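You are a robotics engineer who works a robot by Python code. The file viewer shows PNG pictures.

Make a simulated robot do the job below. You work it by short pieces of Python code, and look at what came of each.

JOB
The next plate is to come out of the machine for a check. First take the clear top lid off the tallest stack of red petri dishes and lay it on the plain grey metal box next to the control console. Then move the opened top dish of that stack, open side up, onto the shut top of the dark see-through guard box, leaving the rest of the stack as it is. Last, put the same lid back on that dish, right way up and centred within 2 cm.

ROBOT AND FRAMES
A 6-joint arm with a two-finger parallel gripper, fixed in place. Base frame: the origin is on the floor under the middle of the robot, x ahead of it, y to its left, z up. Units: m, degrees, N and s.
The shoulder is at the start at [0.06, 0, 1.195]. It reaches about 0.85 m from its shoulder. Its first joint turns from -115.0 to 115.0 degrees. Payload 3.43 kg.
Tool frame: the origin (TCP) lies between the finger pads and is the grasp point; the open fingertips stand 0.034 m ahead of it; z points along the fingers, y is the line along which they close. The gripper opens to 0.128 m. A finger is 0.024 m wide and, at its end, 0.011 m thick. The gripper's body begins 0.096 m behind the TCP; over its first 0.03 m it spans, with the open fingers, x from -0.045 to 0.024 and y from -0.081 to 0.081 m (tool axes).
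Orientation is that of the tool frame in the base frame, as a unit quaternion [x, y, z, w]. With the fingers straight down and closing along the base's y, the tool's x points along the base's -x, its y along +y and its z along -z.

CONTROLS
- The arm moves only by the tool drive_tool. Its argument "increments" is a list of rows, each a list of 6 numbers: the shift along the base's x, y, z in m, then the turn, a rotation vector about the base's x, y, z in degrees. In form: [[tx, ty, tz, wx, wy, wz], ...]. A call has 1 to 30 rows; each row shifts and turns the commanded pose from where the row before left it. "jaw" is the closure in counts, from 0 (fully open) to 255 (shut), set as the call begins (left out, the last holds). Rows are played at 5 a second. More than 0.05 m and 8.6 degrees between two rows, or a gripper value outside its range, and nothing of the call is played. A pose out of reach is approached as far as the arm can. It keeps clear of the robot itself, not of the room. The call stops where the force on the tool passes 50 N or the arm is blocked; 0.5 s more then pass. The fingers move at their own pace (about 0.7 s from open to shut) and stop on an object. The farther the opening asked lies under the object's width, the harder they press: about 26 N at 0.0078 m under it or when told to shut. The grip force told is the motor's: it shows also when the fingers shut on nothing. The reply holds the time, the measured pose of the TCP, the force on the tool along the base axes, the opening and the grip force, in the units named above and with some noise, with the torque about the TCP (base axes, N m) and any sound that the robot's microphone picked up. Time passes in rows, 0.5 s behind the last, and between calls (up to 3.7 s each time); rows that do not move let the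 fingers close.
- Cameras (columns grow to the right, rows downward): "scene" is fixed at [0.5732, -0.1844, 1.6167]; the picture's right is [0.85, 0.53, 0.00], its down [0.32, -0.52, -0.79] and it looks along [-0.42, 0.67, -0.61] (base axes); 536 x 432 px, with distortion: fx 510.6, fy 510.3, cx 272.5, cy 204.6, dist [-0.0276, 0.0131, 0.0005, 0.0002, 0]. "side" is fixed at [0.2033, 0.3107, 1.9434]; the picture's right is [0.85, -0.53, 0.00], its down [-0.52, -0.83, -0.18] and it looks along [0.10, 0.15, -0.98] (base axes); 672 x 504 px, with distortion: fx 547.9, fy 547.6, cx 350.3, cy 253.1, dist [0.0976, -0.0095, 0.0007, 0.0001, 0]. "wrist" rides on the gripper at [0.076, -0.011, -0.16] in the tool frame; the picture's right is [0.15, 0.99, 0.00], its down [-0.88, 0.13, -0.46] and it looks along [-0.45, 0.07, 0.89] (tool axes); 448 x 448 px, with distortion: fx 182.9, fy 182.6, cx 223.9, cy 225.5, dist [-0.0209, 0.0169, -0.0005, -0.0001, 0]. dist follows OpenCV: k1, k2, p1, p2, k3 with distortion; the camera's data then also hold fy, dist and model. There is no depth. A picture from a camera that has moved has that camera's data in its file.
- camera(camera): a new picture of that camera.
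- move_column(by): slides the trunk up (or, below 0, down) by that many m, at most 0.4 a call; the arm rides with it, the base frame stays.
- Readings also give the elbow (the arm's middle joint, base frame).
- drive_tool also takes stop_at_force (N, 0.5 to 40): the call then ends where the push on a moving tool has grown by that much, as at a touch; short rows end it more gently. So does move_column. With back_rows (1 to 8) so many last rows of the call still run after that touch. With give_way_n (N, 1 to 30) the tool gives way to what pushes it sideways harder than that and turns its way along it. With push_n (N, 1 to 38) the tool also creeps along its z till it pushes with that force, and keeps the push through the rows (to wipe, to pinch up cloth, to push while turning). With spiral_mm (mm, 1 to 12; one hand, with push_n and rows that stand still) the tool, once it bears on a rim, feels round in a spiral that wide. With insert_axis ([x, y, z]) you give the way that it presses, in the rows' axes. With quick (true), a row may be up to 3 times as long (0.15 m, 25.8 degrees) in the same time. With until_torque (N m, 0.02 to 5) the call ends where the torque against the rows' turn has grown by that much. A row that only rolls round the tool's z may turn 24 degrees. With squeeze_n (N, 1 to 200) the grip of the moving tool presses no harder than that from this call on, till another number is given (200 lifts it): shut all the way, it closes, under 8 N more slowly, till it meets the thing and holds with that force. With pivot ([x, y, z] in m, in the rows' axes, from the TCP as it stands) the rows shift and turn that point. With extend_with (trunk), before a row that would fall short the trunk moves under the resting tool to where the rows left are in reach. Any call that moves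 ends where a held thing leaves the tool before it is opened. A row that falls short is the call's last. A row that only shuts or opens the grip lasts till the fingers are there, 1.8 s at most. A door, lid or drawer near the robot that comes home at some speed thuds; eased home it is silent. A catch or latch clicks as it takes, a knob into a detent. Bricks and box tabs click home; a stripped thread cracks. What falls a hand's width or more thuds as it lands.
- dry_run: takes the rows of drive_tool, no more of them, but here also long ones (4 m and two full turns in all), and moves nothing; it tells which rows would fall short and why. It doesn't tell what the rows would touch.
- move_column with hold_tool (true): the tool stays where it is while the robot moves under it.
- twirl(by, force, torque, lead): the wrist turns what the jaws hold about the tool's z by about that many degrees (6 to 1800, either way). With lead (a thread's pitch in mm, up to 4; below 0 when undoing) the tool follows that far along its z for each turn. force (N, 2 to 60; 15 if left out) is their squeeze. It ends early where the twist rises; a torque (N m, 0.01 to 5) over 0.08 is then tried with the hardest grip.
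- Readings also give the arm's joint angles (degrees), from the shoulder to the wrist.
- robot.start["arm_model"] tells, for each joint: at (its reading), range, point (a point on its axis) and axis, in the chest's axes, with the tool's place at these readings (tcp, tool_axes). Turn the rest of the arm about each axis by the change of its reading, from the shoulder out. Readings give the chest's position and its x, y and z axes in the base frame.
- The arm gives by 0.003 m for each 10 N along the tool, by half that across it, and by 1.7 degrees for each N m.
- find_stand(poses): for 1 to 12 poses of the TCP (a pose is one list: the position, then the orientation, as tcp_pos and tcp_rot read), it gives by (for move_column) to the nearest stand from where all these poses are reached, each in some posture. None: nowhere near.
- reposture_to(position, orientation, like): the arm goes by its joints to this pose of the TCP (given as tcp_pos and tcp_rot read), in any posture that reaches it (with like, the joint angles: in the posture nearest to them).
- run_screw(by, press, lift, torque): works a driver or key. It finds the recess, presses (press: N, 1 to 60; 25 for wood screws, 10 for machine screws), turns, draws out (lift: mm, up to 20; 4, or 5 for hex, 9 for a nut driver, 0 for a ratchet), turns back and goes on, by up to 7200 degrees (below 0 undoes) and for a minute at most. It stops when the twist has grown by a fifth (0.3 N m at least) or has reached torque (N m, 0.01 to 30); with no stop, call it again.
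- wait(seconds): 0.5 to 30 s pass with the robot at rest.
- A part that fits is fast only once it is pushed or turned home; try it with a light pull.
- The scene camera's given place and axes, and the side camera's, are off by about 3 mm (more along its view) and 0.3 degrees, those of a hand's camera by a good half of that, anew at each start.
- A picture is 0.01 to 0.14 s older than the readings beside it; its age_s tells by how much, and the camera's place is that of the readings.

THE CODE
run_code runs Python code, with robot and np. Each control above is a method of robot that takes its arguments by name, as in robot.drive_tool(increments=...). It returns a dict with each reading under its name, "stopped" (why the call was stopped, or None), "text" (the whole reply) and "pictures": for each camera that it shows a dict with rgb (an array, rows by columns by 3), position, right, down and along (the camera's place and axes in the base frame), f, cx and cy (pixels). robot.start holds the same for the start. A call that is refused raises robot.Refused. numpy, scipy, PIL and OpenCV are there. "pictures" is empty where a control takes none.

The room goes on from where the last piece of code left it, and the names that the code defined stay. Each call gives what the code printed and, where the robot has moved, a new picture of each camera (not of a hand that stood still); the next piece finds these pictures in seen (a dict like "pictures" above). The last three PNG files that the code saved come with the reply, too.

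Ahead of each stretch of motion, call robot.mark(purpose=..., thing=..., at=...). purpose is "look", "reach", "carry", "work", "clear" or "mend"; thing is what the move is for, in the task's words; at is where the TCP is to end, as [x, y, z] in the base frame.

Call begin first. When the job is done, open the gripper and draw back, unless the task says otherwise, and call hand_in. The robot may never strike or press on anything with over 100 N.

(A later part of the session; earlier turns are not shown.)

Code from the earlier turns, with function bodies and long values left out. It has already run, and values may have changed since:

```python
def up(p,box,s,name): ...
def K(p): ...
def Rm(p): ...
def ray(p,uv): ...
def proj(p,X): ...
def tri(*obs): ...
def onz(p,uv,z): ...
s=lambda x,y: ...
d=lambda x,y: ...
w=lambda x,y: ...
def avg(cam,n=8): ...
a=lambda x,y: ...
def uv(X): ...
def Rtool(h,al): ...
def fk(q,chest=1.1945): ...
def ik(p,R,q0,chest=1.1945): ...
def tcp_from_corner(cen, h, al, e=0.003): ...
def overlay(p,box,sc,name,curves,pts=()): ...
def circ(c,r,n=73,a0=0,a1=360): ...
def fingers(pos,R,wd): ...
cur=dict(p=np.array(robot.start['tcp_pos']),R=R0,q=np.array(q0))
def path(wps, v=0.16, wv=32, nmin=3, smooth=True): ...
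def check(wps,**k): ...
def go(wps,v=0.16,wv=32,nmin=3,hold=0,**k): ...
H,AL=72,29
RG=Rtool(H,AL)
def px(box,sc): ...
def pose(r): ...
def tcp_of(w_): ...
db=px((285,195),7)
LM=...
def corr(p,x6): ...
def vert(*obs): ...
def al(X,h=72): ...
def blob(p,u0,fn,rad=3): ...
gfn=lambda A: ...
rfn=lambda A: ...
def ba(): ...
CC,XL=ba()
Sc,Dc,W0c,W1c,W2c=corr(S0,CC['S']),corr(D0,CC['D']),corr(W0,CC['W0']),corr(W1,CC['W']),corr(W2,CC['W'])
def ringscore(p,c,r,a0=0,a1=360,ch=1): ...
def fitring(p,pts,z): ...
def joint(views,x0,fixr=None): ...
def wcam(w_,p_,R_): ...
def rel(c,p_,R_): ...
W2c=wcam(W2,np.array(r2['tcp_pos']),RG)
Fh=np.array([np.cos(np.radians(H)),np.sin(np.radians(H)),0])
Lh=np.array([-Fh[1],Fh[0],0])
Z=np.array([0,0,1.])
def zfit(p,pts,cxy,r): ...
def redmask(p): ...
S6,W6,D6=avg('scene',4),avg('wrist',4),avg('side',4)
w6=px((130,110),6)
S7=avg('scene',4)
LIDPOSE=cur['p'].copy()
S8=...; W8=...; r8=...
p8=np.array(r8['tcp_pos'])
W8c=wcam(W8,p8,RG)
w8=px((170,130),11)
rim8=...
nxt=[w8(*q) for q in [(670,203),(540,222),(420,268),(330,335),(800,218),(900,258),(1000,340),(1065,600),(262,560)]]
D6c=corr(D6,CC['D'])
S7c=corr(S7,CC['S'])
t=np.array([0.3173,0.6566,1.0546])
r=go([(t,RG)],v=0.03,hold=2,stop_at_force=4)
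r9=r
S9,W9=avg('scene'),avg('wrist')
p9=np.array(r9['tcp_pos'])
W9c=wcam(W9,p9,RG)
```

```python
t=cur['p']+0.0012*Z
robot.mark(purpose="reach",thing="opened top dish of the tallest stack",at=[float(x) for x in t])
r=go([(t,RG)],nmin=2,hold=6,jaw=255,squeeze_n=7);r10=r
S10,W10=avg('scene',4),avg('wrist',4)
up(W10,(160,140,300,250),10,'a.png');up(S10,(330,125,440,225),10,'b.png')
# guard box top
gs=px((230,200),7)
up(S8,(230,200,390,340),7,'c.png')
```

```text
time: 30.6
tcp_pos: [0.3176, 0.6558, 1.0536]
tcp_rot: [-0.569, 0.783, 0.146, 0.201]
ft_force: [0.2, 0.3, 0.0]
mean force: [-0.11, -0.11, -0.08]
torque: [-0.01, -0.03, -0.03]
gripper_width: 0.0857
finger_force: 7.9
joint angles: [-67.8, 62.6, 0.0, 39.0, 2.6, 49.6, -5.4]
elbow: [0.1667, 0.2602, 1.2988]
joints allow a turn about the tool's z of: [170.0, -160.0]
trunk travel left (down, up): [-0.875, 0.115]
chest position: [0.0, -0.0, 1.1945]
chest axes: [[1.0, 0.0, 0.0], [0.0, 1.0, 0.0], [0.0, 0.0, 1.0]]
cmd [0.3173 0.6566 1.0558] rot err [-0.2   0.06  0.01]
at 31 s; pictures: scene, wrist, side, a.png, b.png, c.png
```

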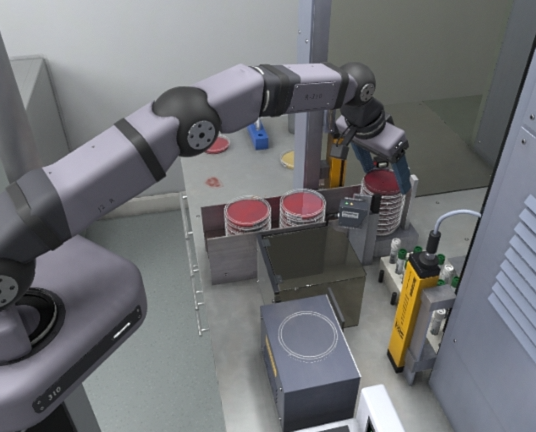

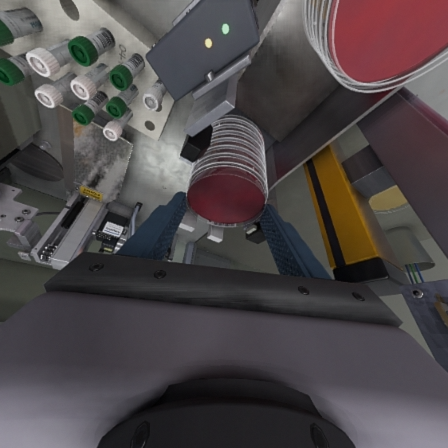

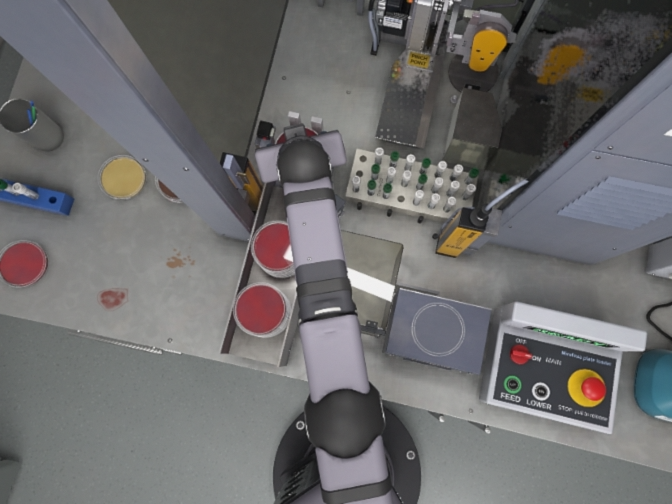

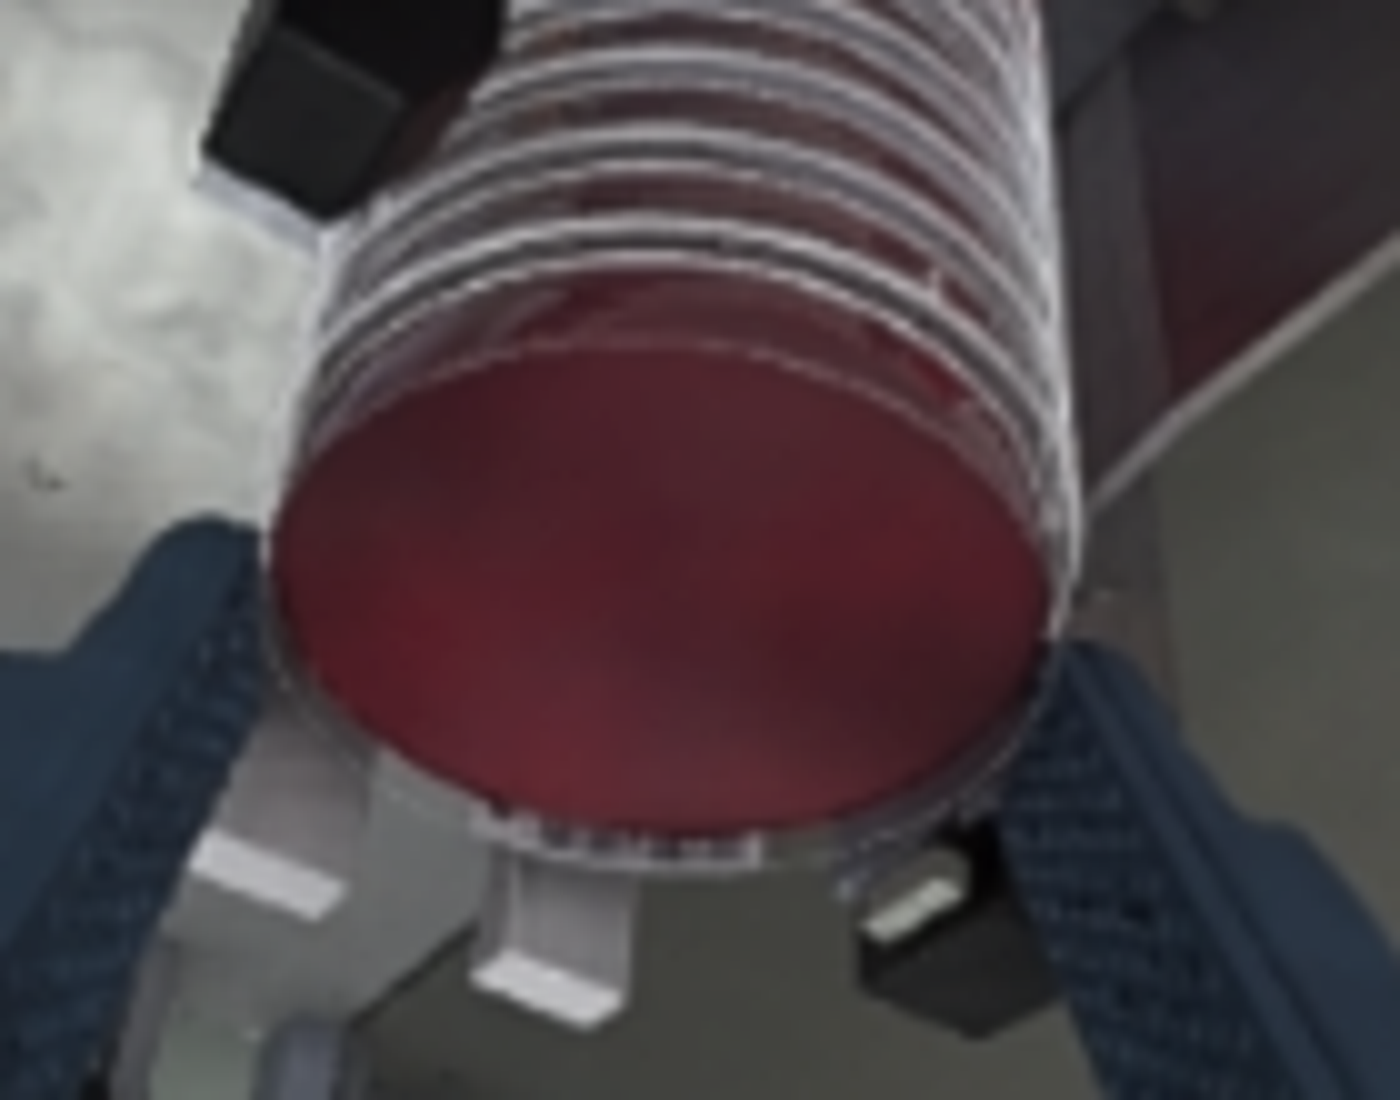

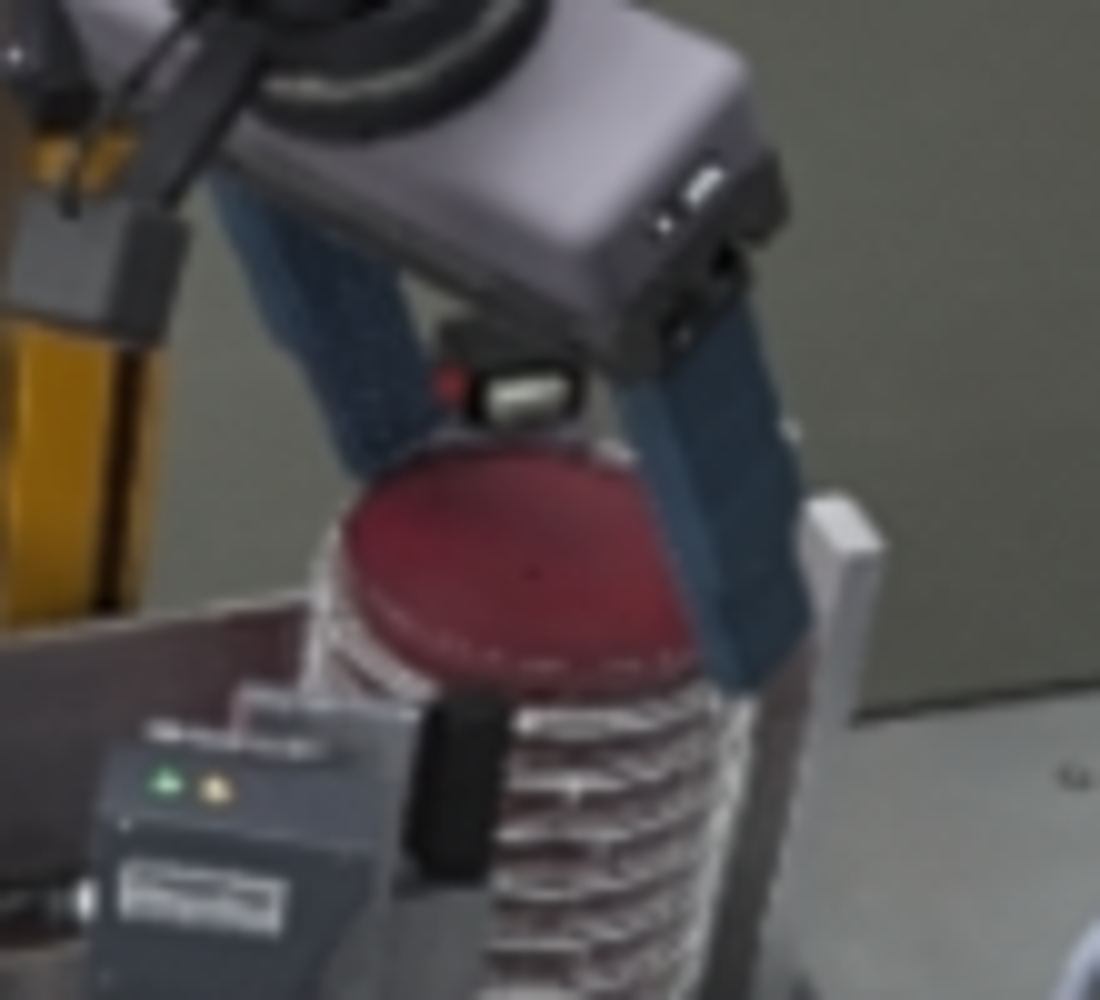

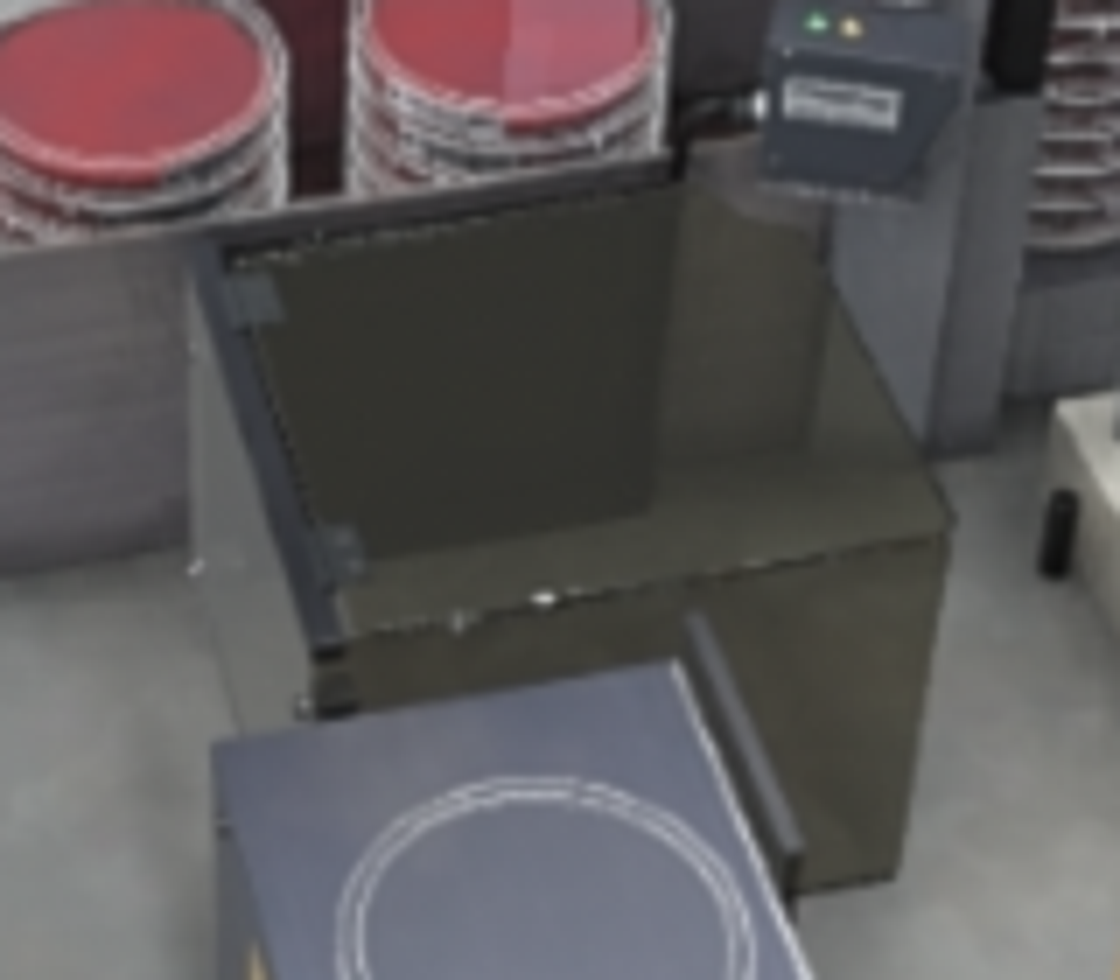

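```python
print('hingeR',tri((Sc,gs(337,553)),(Dc,db(609,902))),'hingeL',tri((Sc,gs(254,297)),(Dc,db(233,815))))
print('bar',tri((Sc,gs(328,643)),(Dc,db(698,967))))
print('RR',tri((Sc,gs(953,518)),(Dc,db(826,348))))
zg=.993
cs=[onz(Dc,db(*q),zg) for q in [(826,348),(690,940),(160,825),(275,222)]];print(cs);GD=np.mean(cs,0);print(GD,np.linalg.norm(cs[0]-cs[1]),np.linalg.norm(cs[1]-cs[2]))
pg=tcp_from_corner((GD[0]+0.002,GD[1]+0.0,zg+0.004),H,AL,e=0.003);print(pg)
robot.mark(purpose="carry",thing="opened dish onto the guard box",at=[float(x) for x in pg])
r=go([(cur['p']+0.036*Z-0.001*Fh,RG)],v=0.045);r11=r
S11,W11=avg('scene',4),avg('wrist',4)
up(W11,(160,110,300,250),9,'a.png');up(S11,(330,115,440,225),10,'b.png')
overlay(corr(D6,CC['D']),(285,195,425,365),6,'c.png',fingers(pg,RG,.108),[(circ(GD+[.002,0,0],.0428,37),(0,255,0))])
```

```text
hingeR (array([0.2654, 0.3382, 0.9933]), [array([ 0.6, -0. ]), array([-0.2,  0.5])]) hingeL (array([0.1991, 0.4055, 0.9938]), [array([ 0.4, -0. ]), array([-0.2,  0.4])])
bar (array([0.2763, 0.3141, 0.9899]), [array([-0.1,  0. ]), array([ 0. , -0.1])])
RR (array([0.387 , 0.4257, 0.9943]), [array([-0.1,  0. ]), array([ 0. , -0.1])])
[array([0.3871, 0.4258, 0.993 ]), array([0.2779, 0.3205, 0.993 ]), array([0.1833, 0.4135, 0.993 ]), array([0.2873, 0.5275, 0.993 ])]
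[0.2839   0.421825 0.993   ] 0.15169947264245848 0.13265805667203176
[0.28312253 0.41327682 1.03255479]
time: 32.2
tcp_pos: [0.3175, 0.6566, 1.0901]
tcp_rot: [-0.569, 0.783, 0.146, 0.201]
ft_force: [-0.9, -1.0, -0.2]
torque: [0.04, 0.01, 0.01]
gripper_width: 0.0857
finger_force: 7.6
joint angles: [-67.9, 61.5, 0.0, 34.3, 2.4, 55.3, -5.0]
elbow: [0.1661, 0.2576, 1.3013]
joints allow a turn about the tool's z of: [170.0, -160.0]
trunk travel left (down, up): [-0.875, 0.115]
chest position: [0.0, 0.0001, 1.1945]
chest axes: [[1.0, 0.0, 0.0], [0.0, 1.0, -0.0001], [0.0, 0.0001, 1.0]]
cmd [0.317  0.6556 1.0918] rot err [-0.2   0.06  0.01]
at 32 s; pictures: scene, wrist, side, a.png, b.png, c.png
```

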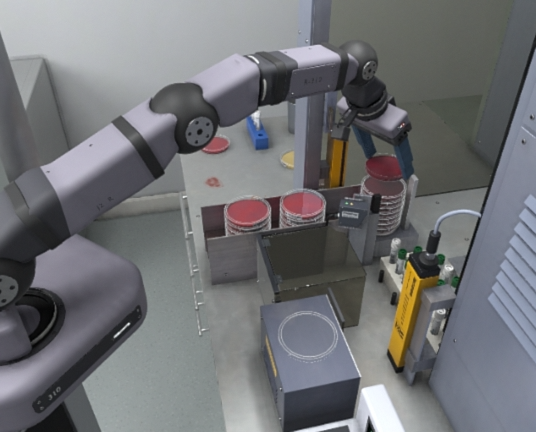

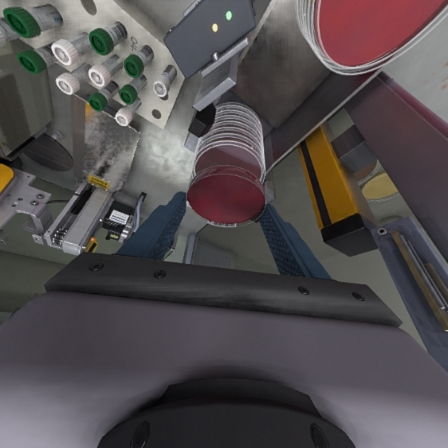

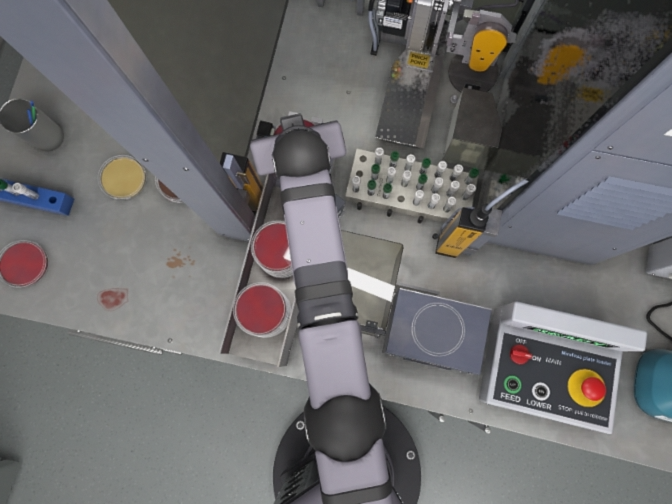

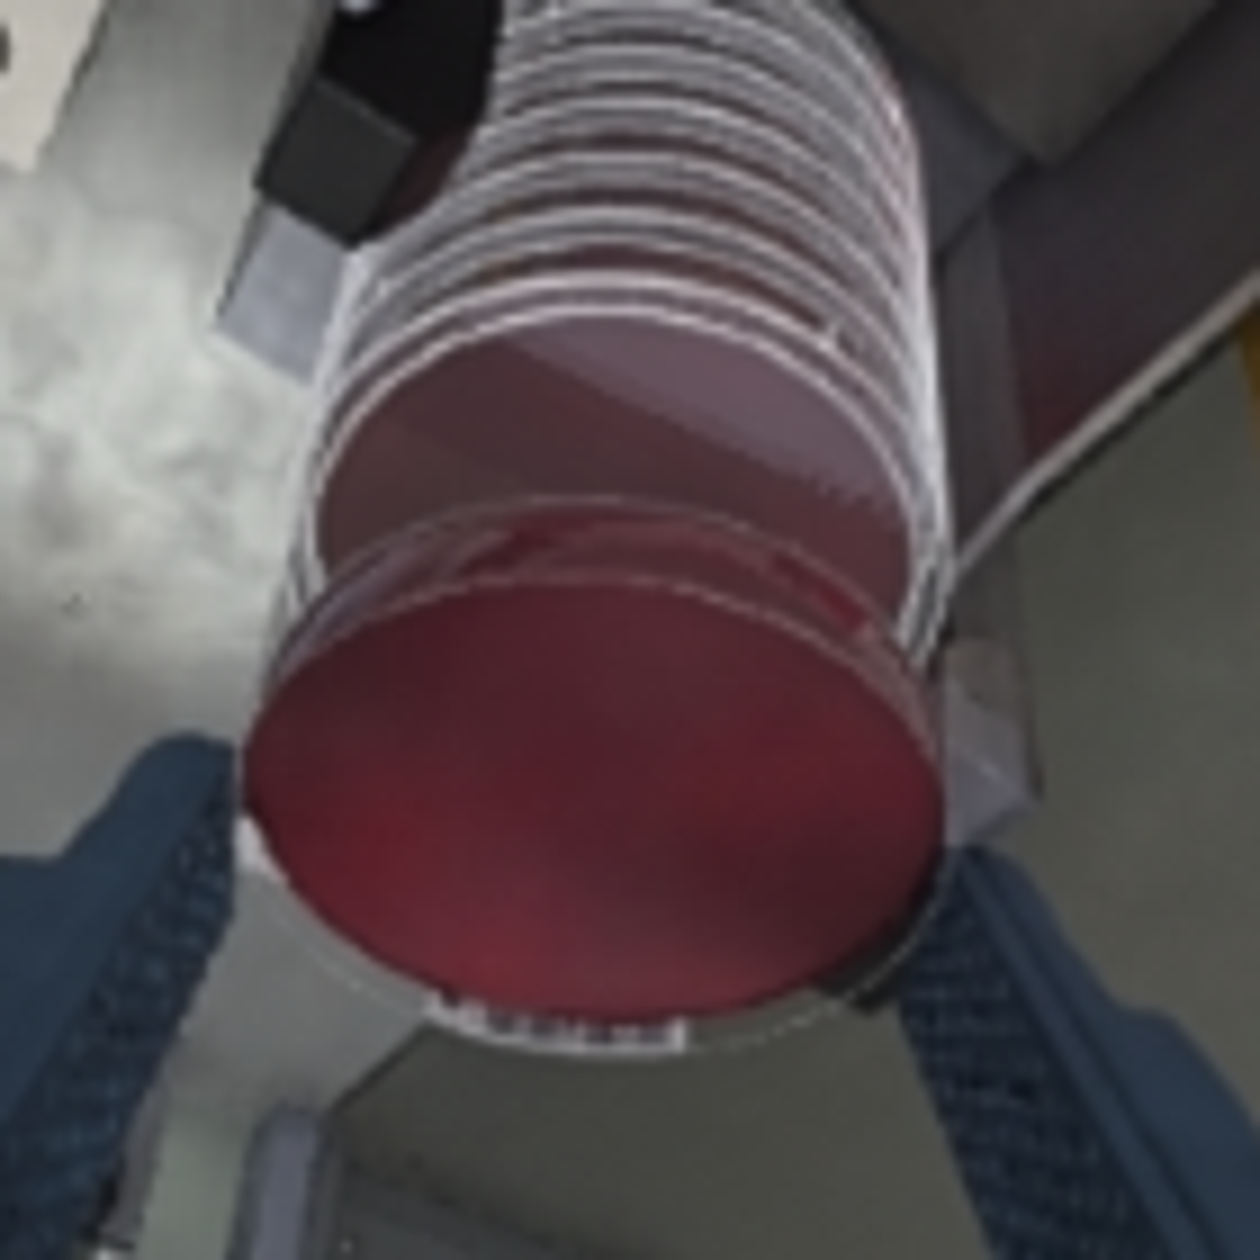

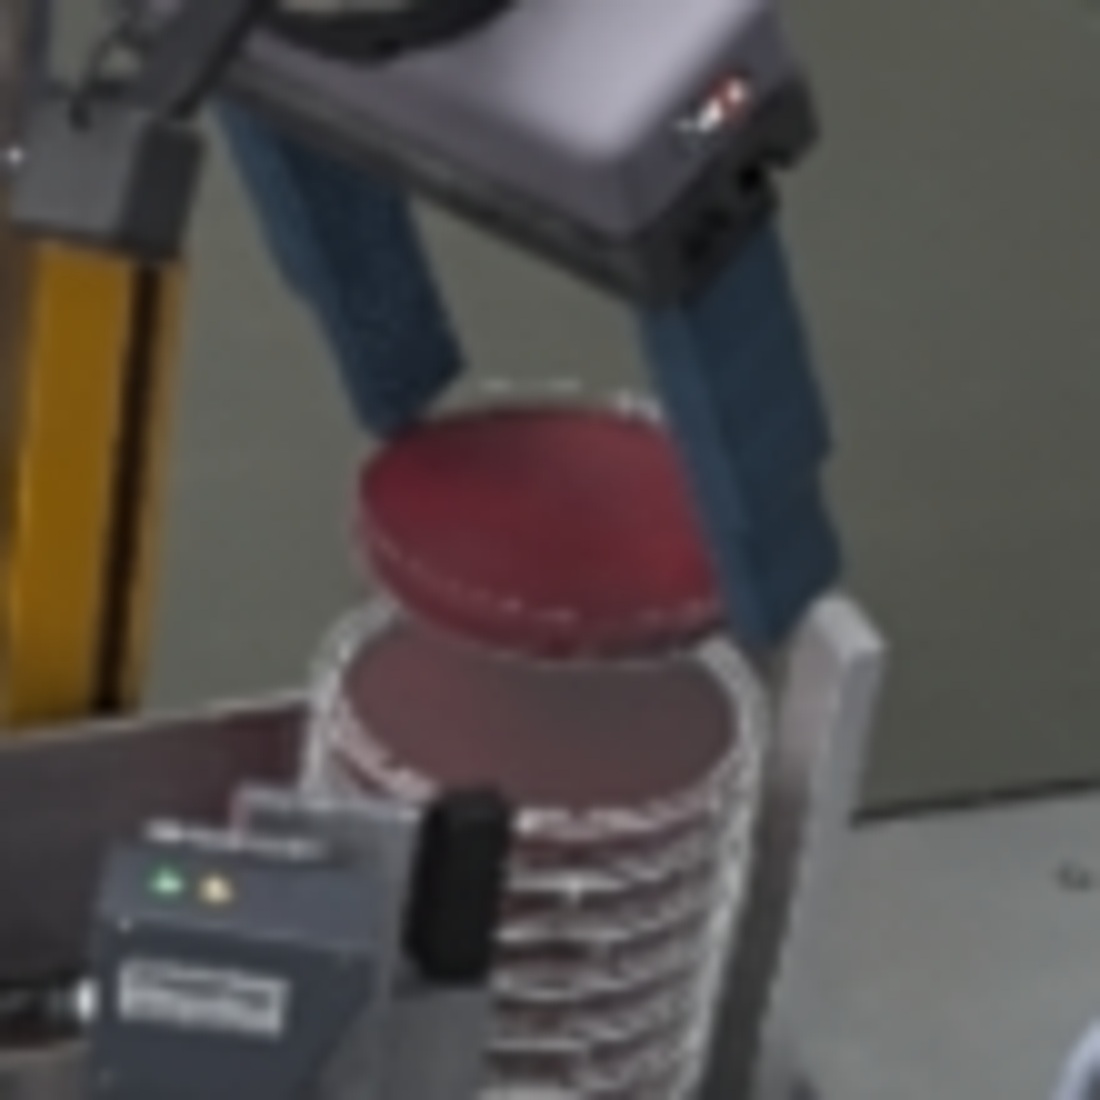

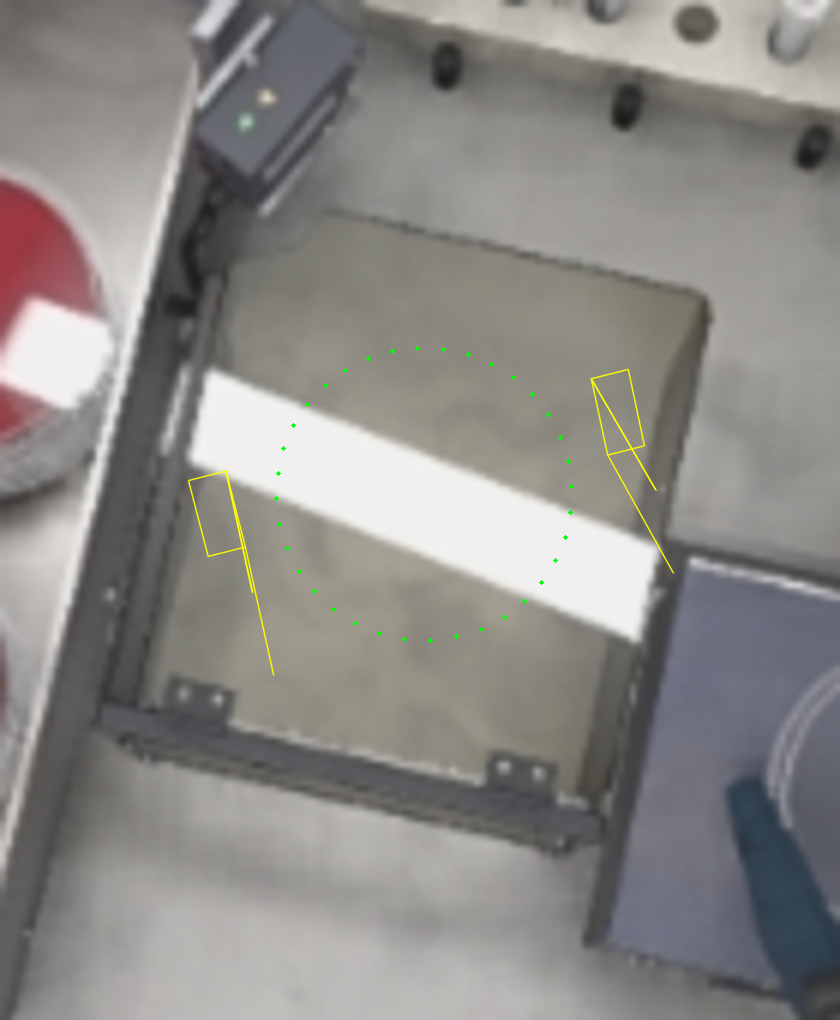

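```python
wp=[(cur['p']-0.04*Fh+0.02*Z-0.003*Lh,RG),((0.295,0.52,1.116),RG),(pg+[0.002,0.03,0.072],RG),(pg+[0,0.004,0.04],RG),(pg+0.012*Z,RG)]
rows,Pp,RR=path(wp,v=0.11);dr=robot.dry_run(increments=rows)['text'];print(dr)
if 'every row is in reach' in dr:
    robot.mark(purpose="carry",thing="opened dish onto the guard box",at=[float(x) for x in pg])
    r=go(wp,v=0.11,hold=1);r12=r
    S12,W12=avg('scene',4),avg('wrist',4)
    up(W12,(130,110,330,270),6,'a.png');up(S12,(230,180,390,320),7,'b.png')
```

```text
every row is in reach
time: 36.0
tcp_pos: [0.2862, 0.412, 1.0397]
tcp_rot: [-0.569, 0.783, 0.146, 0.201]
ft_force: [-0.3, -0.1, -0.4]
torque: [0.0, 0.05, 0.01]
gripper_width: 0.0857
finger_force: 8.3
joint angles: [-57.7, 18.2, 0.0, 120.9, 28.4, 14.5, -40.3]
elbow: [0.1244, 0.1077, 1.4644]
joints allow a turn about the tool's z of: [210.0, -130.0]
trunk travel left (down, up): [-0.875, 0.115]
chest position: [0.0001, 0.0001, 1.1945]
chest axes: [[1.0, 0.0, -0.0001], [0.0, 1.0, -0.0001], [0.0001, 0.0001, 1.0]]
cmd [0.2831 0.4133 1.0446] rot err [-0.2   0.06  0.01]
at 36 s; pictures: scene, wrist, side, a.png, b.png
```

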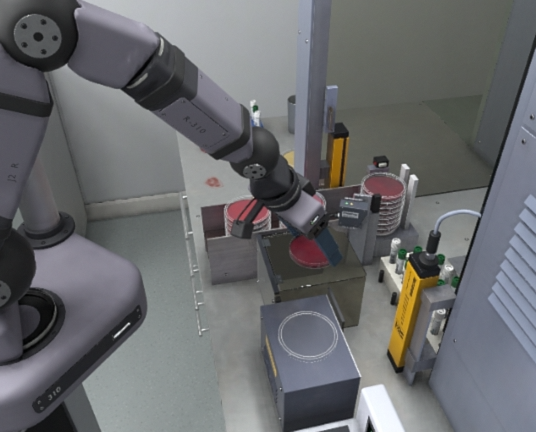

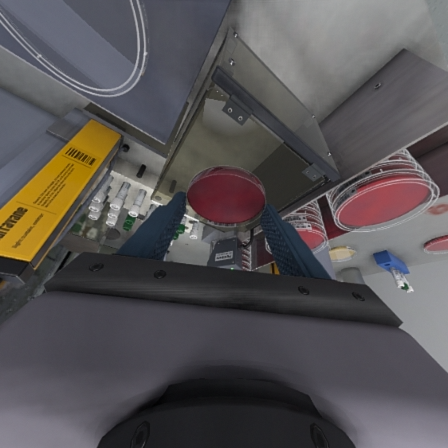

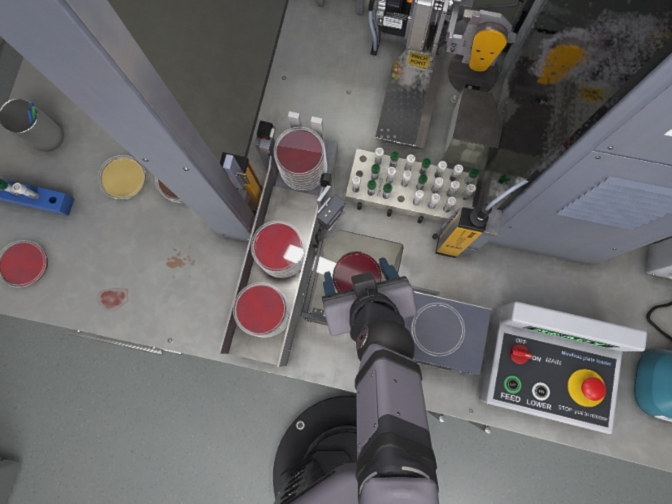

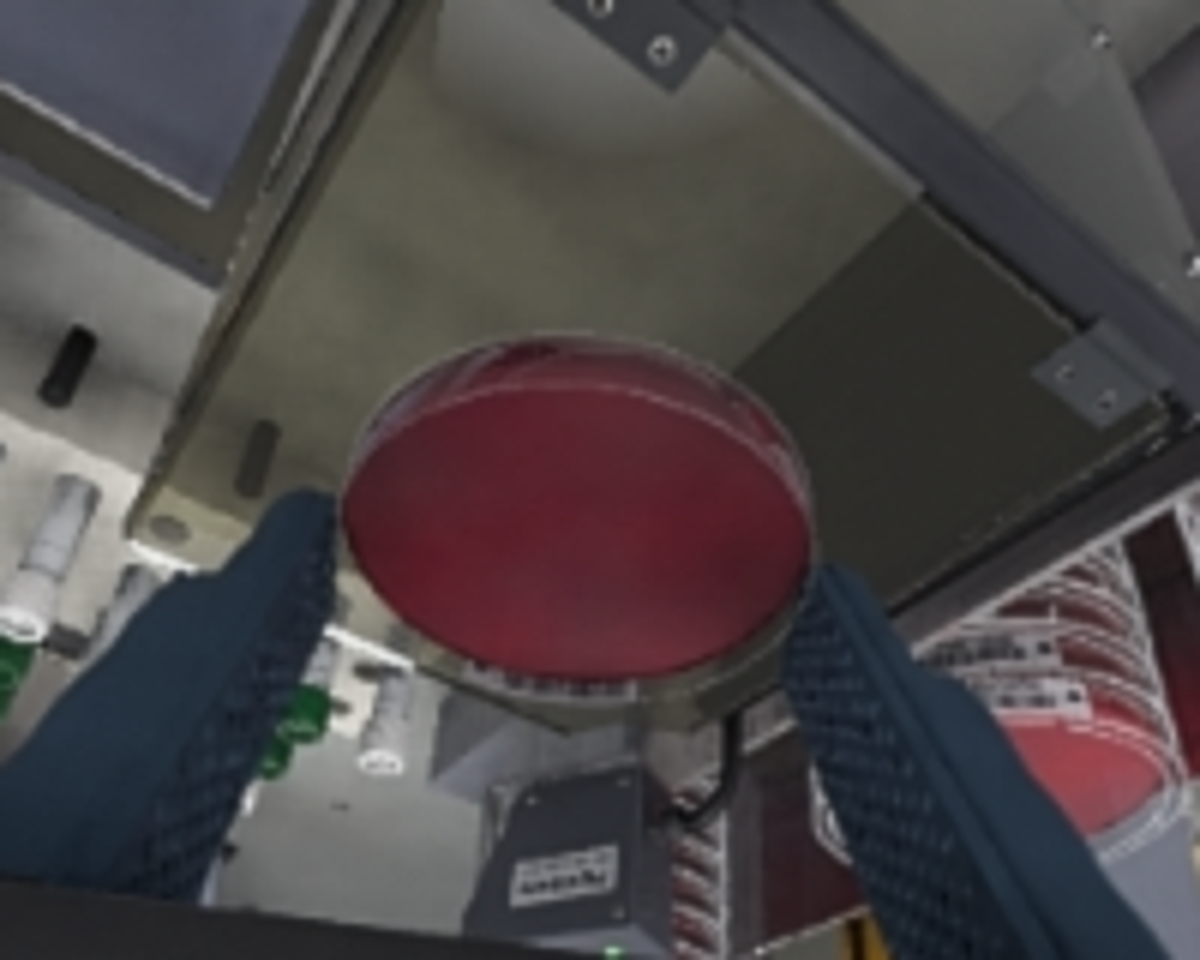

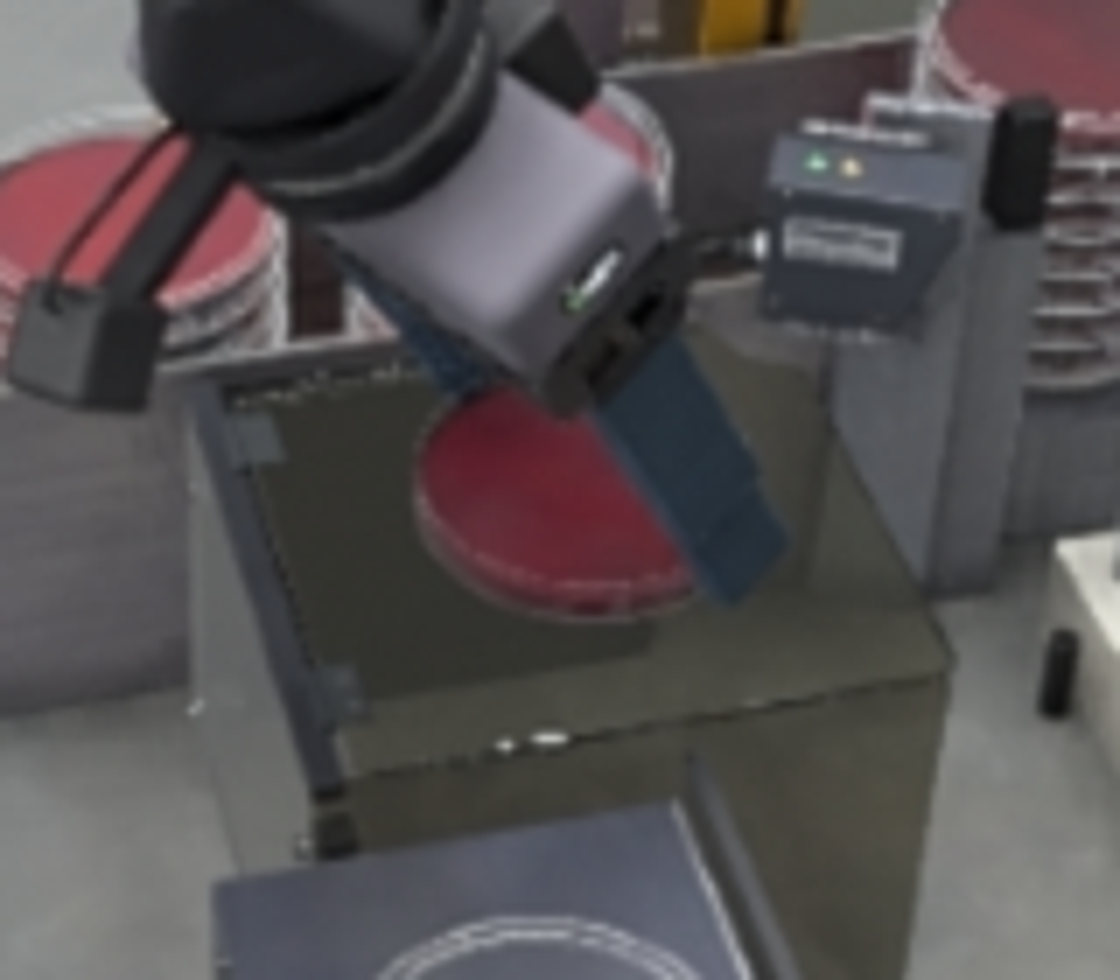

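```python
p12=np.array(r12['tcp_pos']);W12c=wcam(W12,p12,RG)
print('hinge',tri((W12c,w6(1086,387)),(Dc,db(233,812))),tri((W12c,w6(662,49)),(Dc,db(589,895))),tri((W12c,w6(127,530)),(Dc,db(826,348))))
r=go([(cur['p']-0.013*Z,RG)],v=0.010,stop_at_force=2.0);r13=r
S13,W13=avg('scene',4),avg('wrist',4)
up(W13,(130,110,330,270),6,'a.png');up(S13,(270,210,370,290),11,'b.png')
```

```text
hinge (array([0.2003, 0.4069, 0.9914]), [array([ 0.3, -0.2]), array([ 0.1, -0.1])]) (array([0.2634, 0.3428, 0.9917]), [array([ 0.6, -0.1]), array([ 0.2, -0.1])]) (array([0.3888, 0.4261, 0.9869]), [array([0.5, 0.1]), array([0.4, 0. ])])
time: 38.4
tcp_pos: [0.2843, 0.4122, 1.0306]
tcp_rot: [-0.569, 0.783, 0.146, 0.201]
ft_force: [0.2, 0.4, -0.6]
torque: [-0.01, -0.01, 0.0]
gripper_width: 0.0857
finger_force: 7.8
joint angles: [-58.0, 19.5, 0.0, 121.3, 31.5, 12.9, -43.2]
elbow: [0.1292, 0.1112, 1.4653]
joints allow a turn about the tool's z of: [220.0, -130.0]
trunk travel left (down, up): [-0.875, 0.115]
chest position: [0.0, -0.0, 1.1945]
chest axes: [[1.0, 0.0, 0.0], [0.0, 1.0, 0.0], [0.0, 0.0, 1.0]]
stopped in row 9: the force on the tool changed by as much as was asked; the commanded pose now lies on the row's line, as far along as the tool got
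cmd [0.2843 0.4122 1.0306] rot err [0. 0. 0.]
at 38 s; pictures: scene, wrist, side, a.png, b.png
```

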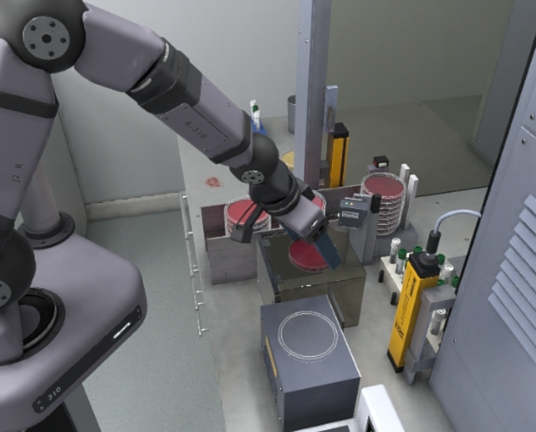

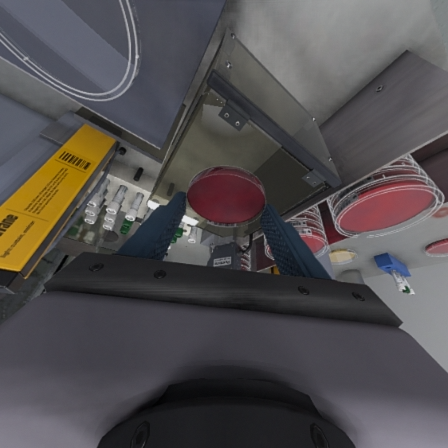

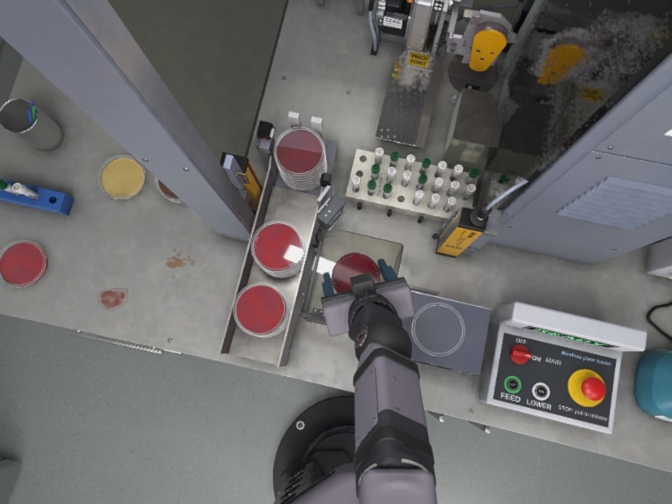

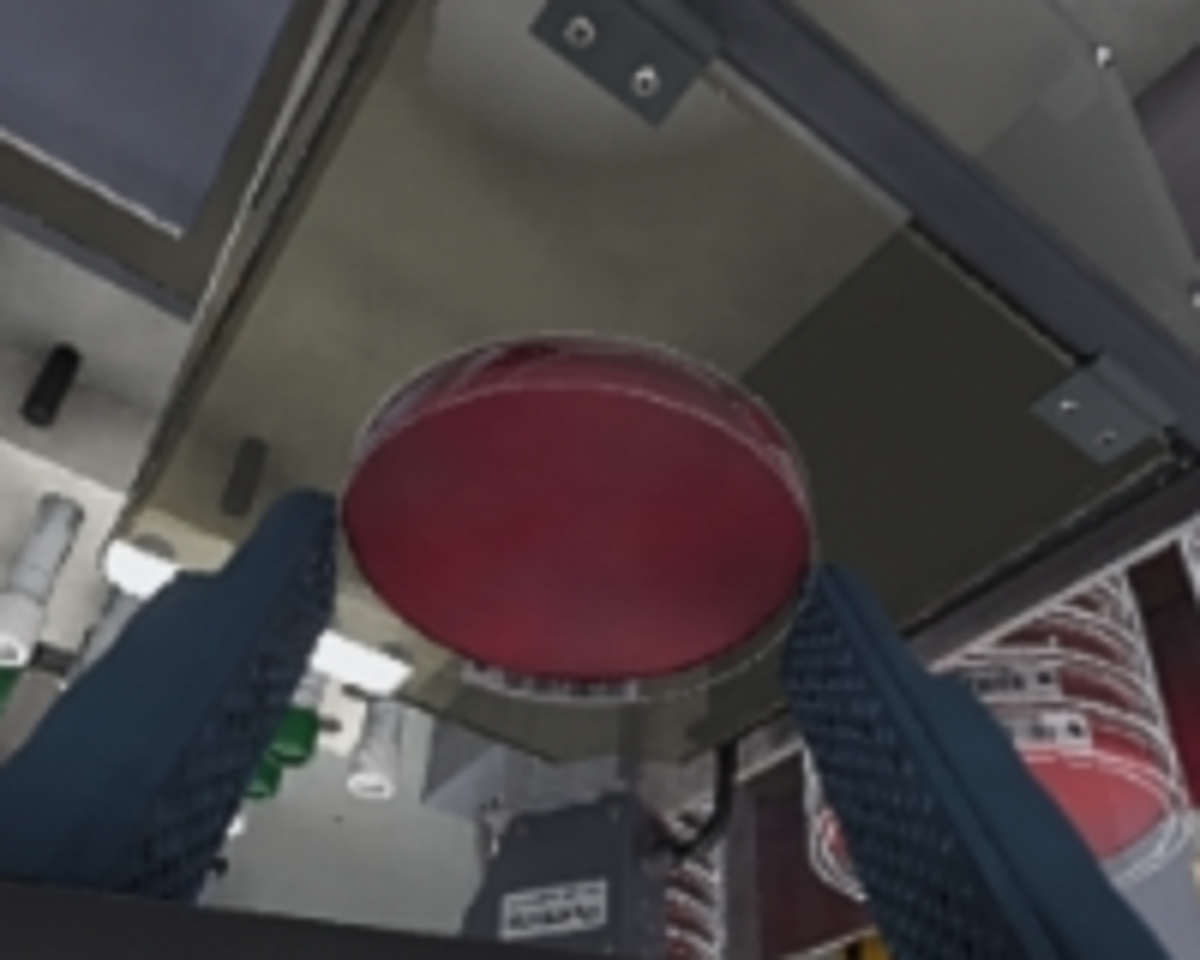

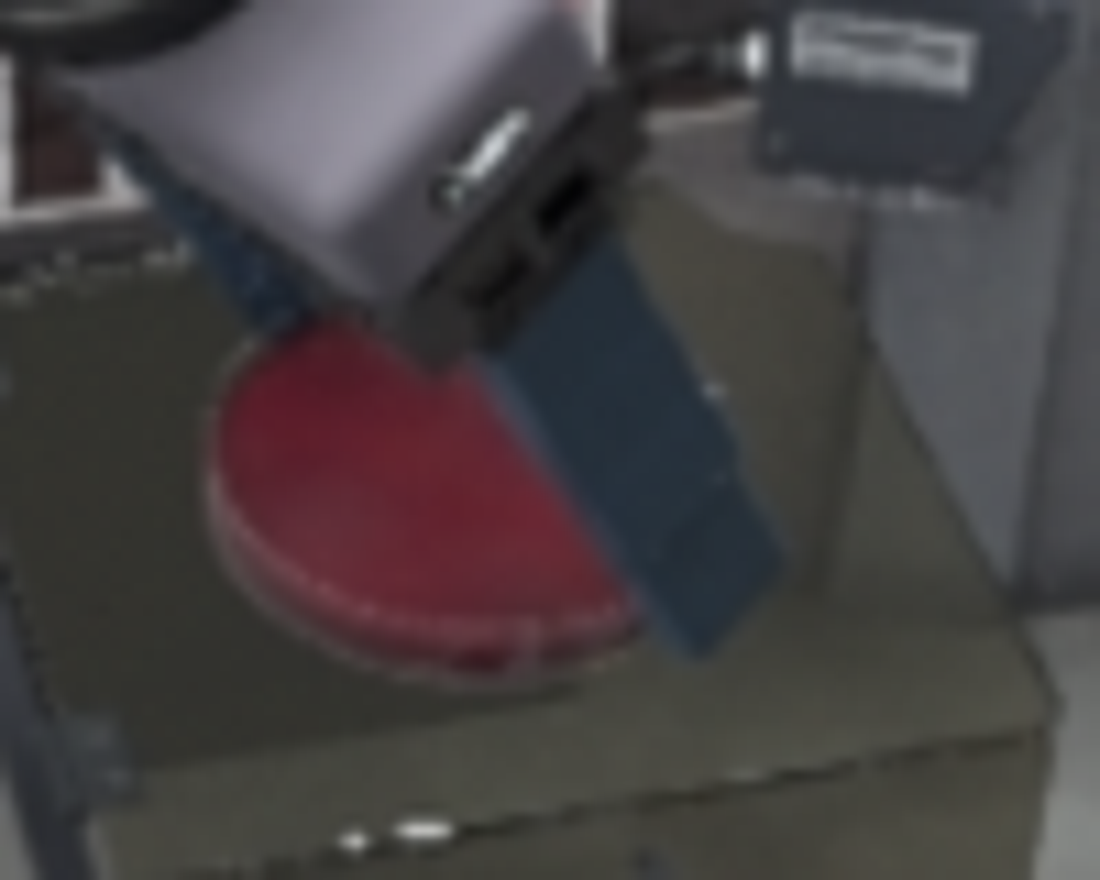

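```python
DISHPOSE=cur['p'].copy();DISHR=cur['R'].copy()
robot.mark(purpose="clear",thing="opened dish on the guard box",at=[float(x) for x in DISHPOSE+0.03*Z])
r=robot.drive_tool(increments=[[0]*6]*2,jaw=40);print(r['gripper_width'],r['tcp_pos'],r['ft_force'])
if r['gripper_width']>0.1:
    robot.mark(purpose="reach",thing="clear lid on the grey metal box",at=[float(x) for x in LIDPOSE])
    wp=[(DISHPOSE+0.028*Z,RG),(DISHPOSE+np.array([0.012,-0.03,0.042]),RG),(LIDPOSE+np.array([-0.015,0.03,0.055]),RG),(LIDPOSE+np.array([0,0.002,0.035]),RG),(LIDPOSE+0.016*Z,RG)]
    r=go(wp,v=0.11,hold=2);r14=r
    S14,W14,D14=avg('scene'),avg('wrist'),avg('side')
    p14=np.array(r14['tcp_pos']);W14c=wcam(W14,p14,RG)
    x,sc_=joint([(W14c,1)],[.360,.2685,.9835,.045],fixr=.045);print(x,sc_,rel(x,p14,RG))
    overlay(W14c,(150,120,310,250),8,'a.png',fingers(p14,RG,.108),[(circ(x[:3],.045,37),(0,255,0))])
    up(S14,(270,210,370,290),11,'b.png');up(D14,(300,220,410,330),9,'c.png')
```

```text
0.1071 [0.2843, 0.4122, 1.0305] [-0.5, -0.4, 0.1]
time: 42.2
tcp_pos: [0.3581, 0.2615, 1.028]
tcp_rot: [-0.569, 0.783, 0.147, 0.203]
ft_force: [0.1, 0.2, -0.7]
mean force: [0.31, -0.02, -0.37]
torque: [0.0, -0.02, 0.02]
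gripper_width: 0.1071
finger_force: 0.0
joint angles: [-29.3, 12.3, 0.0, 133.2, 58.5, 22.7, -95.3]
elbow: [0.1474, 0.0482, 1.4787]
joints allow a turn about the tool's z of: [270.0, -70.0]
trunk travel left (down, up): [-0.875, 0.115]
chest position: [-0.0001, 0.0001, 1.1945]
chest axes: [[1.0, 0.0, 0.0001], [0.0, 1.0, -0.0001], [-0.0001, 0.0001, 1.0]]
cmd [0.3578 0.2611 1.0278] rot err [ 0.02 -0.06 -0.  ]
[0.3605 0.2691 0.9819 0.0453] -144.2 ahead of corner 2.0 left 0.1 above corner -10.5 mm
at 42 s; pictures: scene, wrist, side, a.png, b.png, c.png
```

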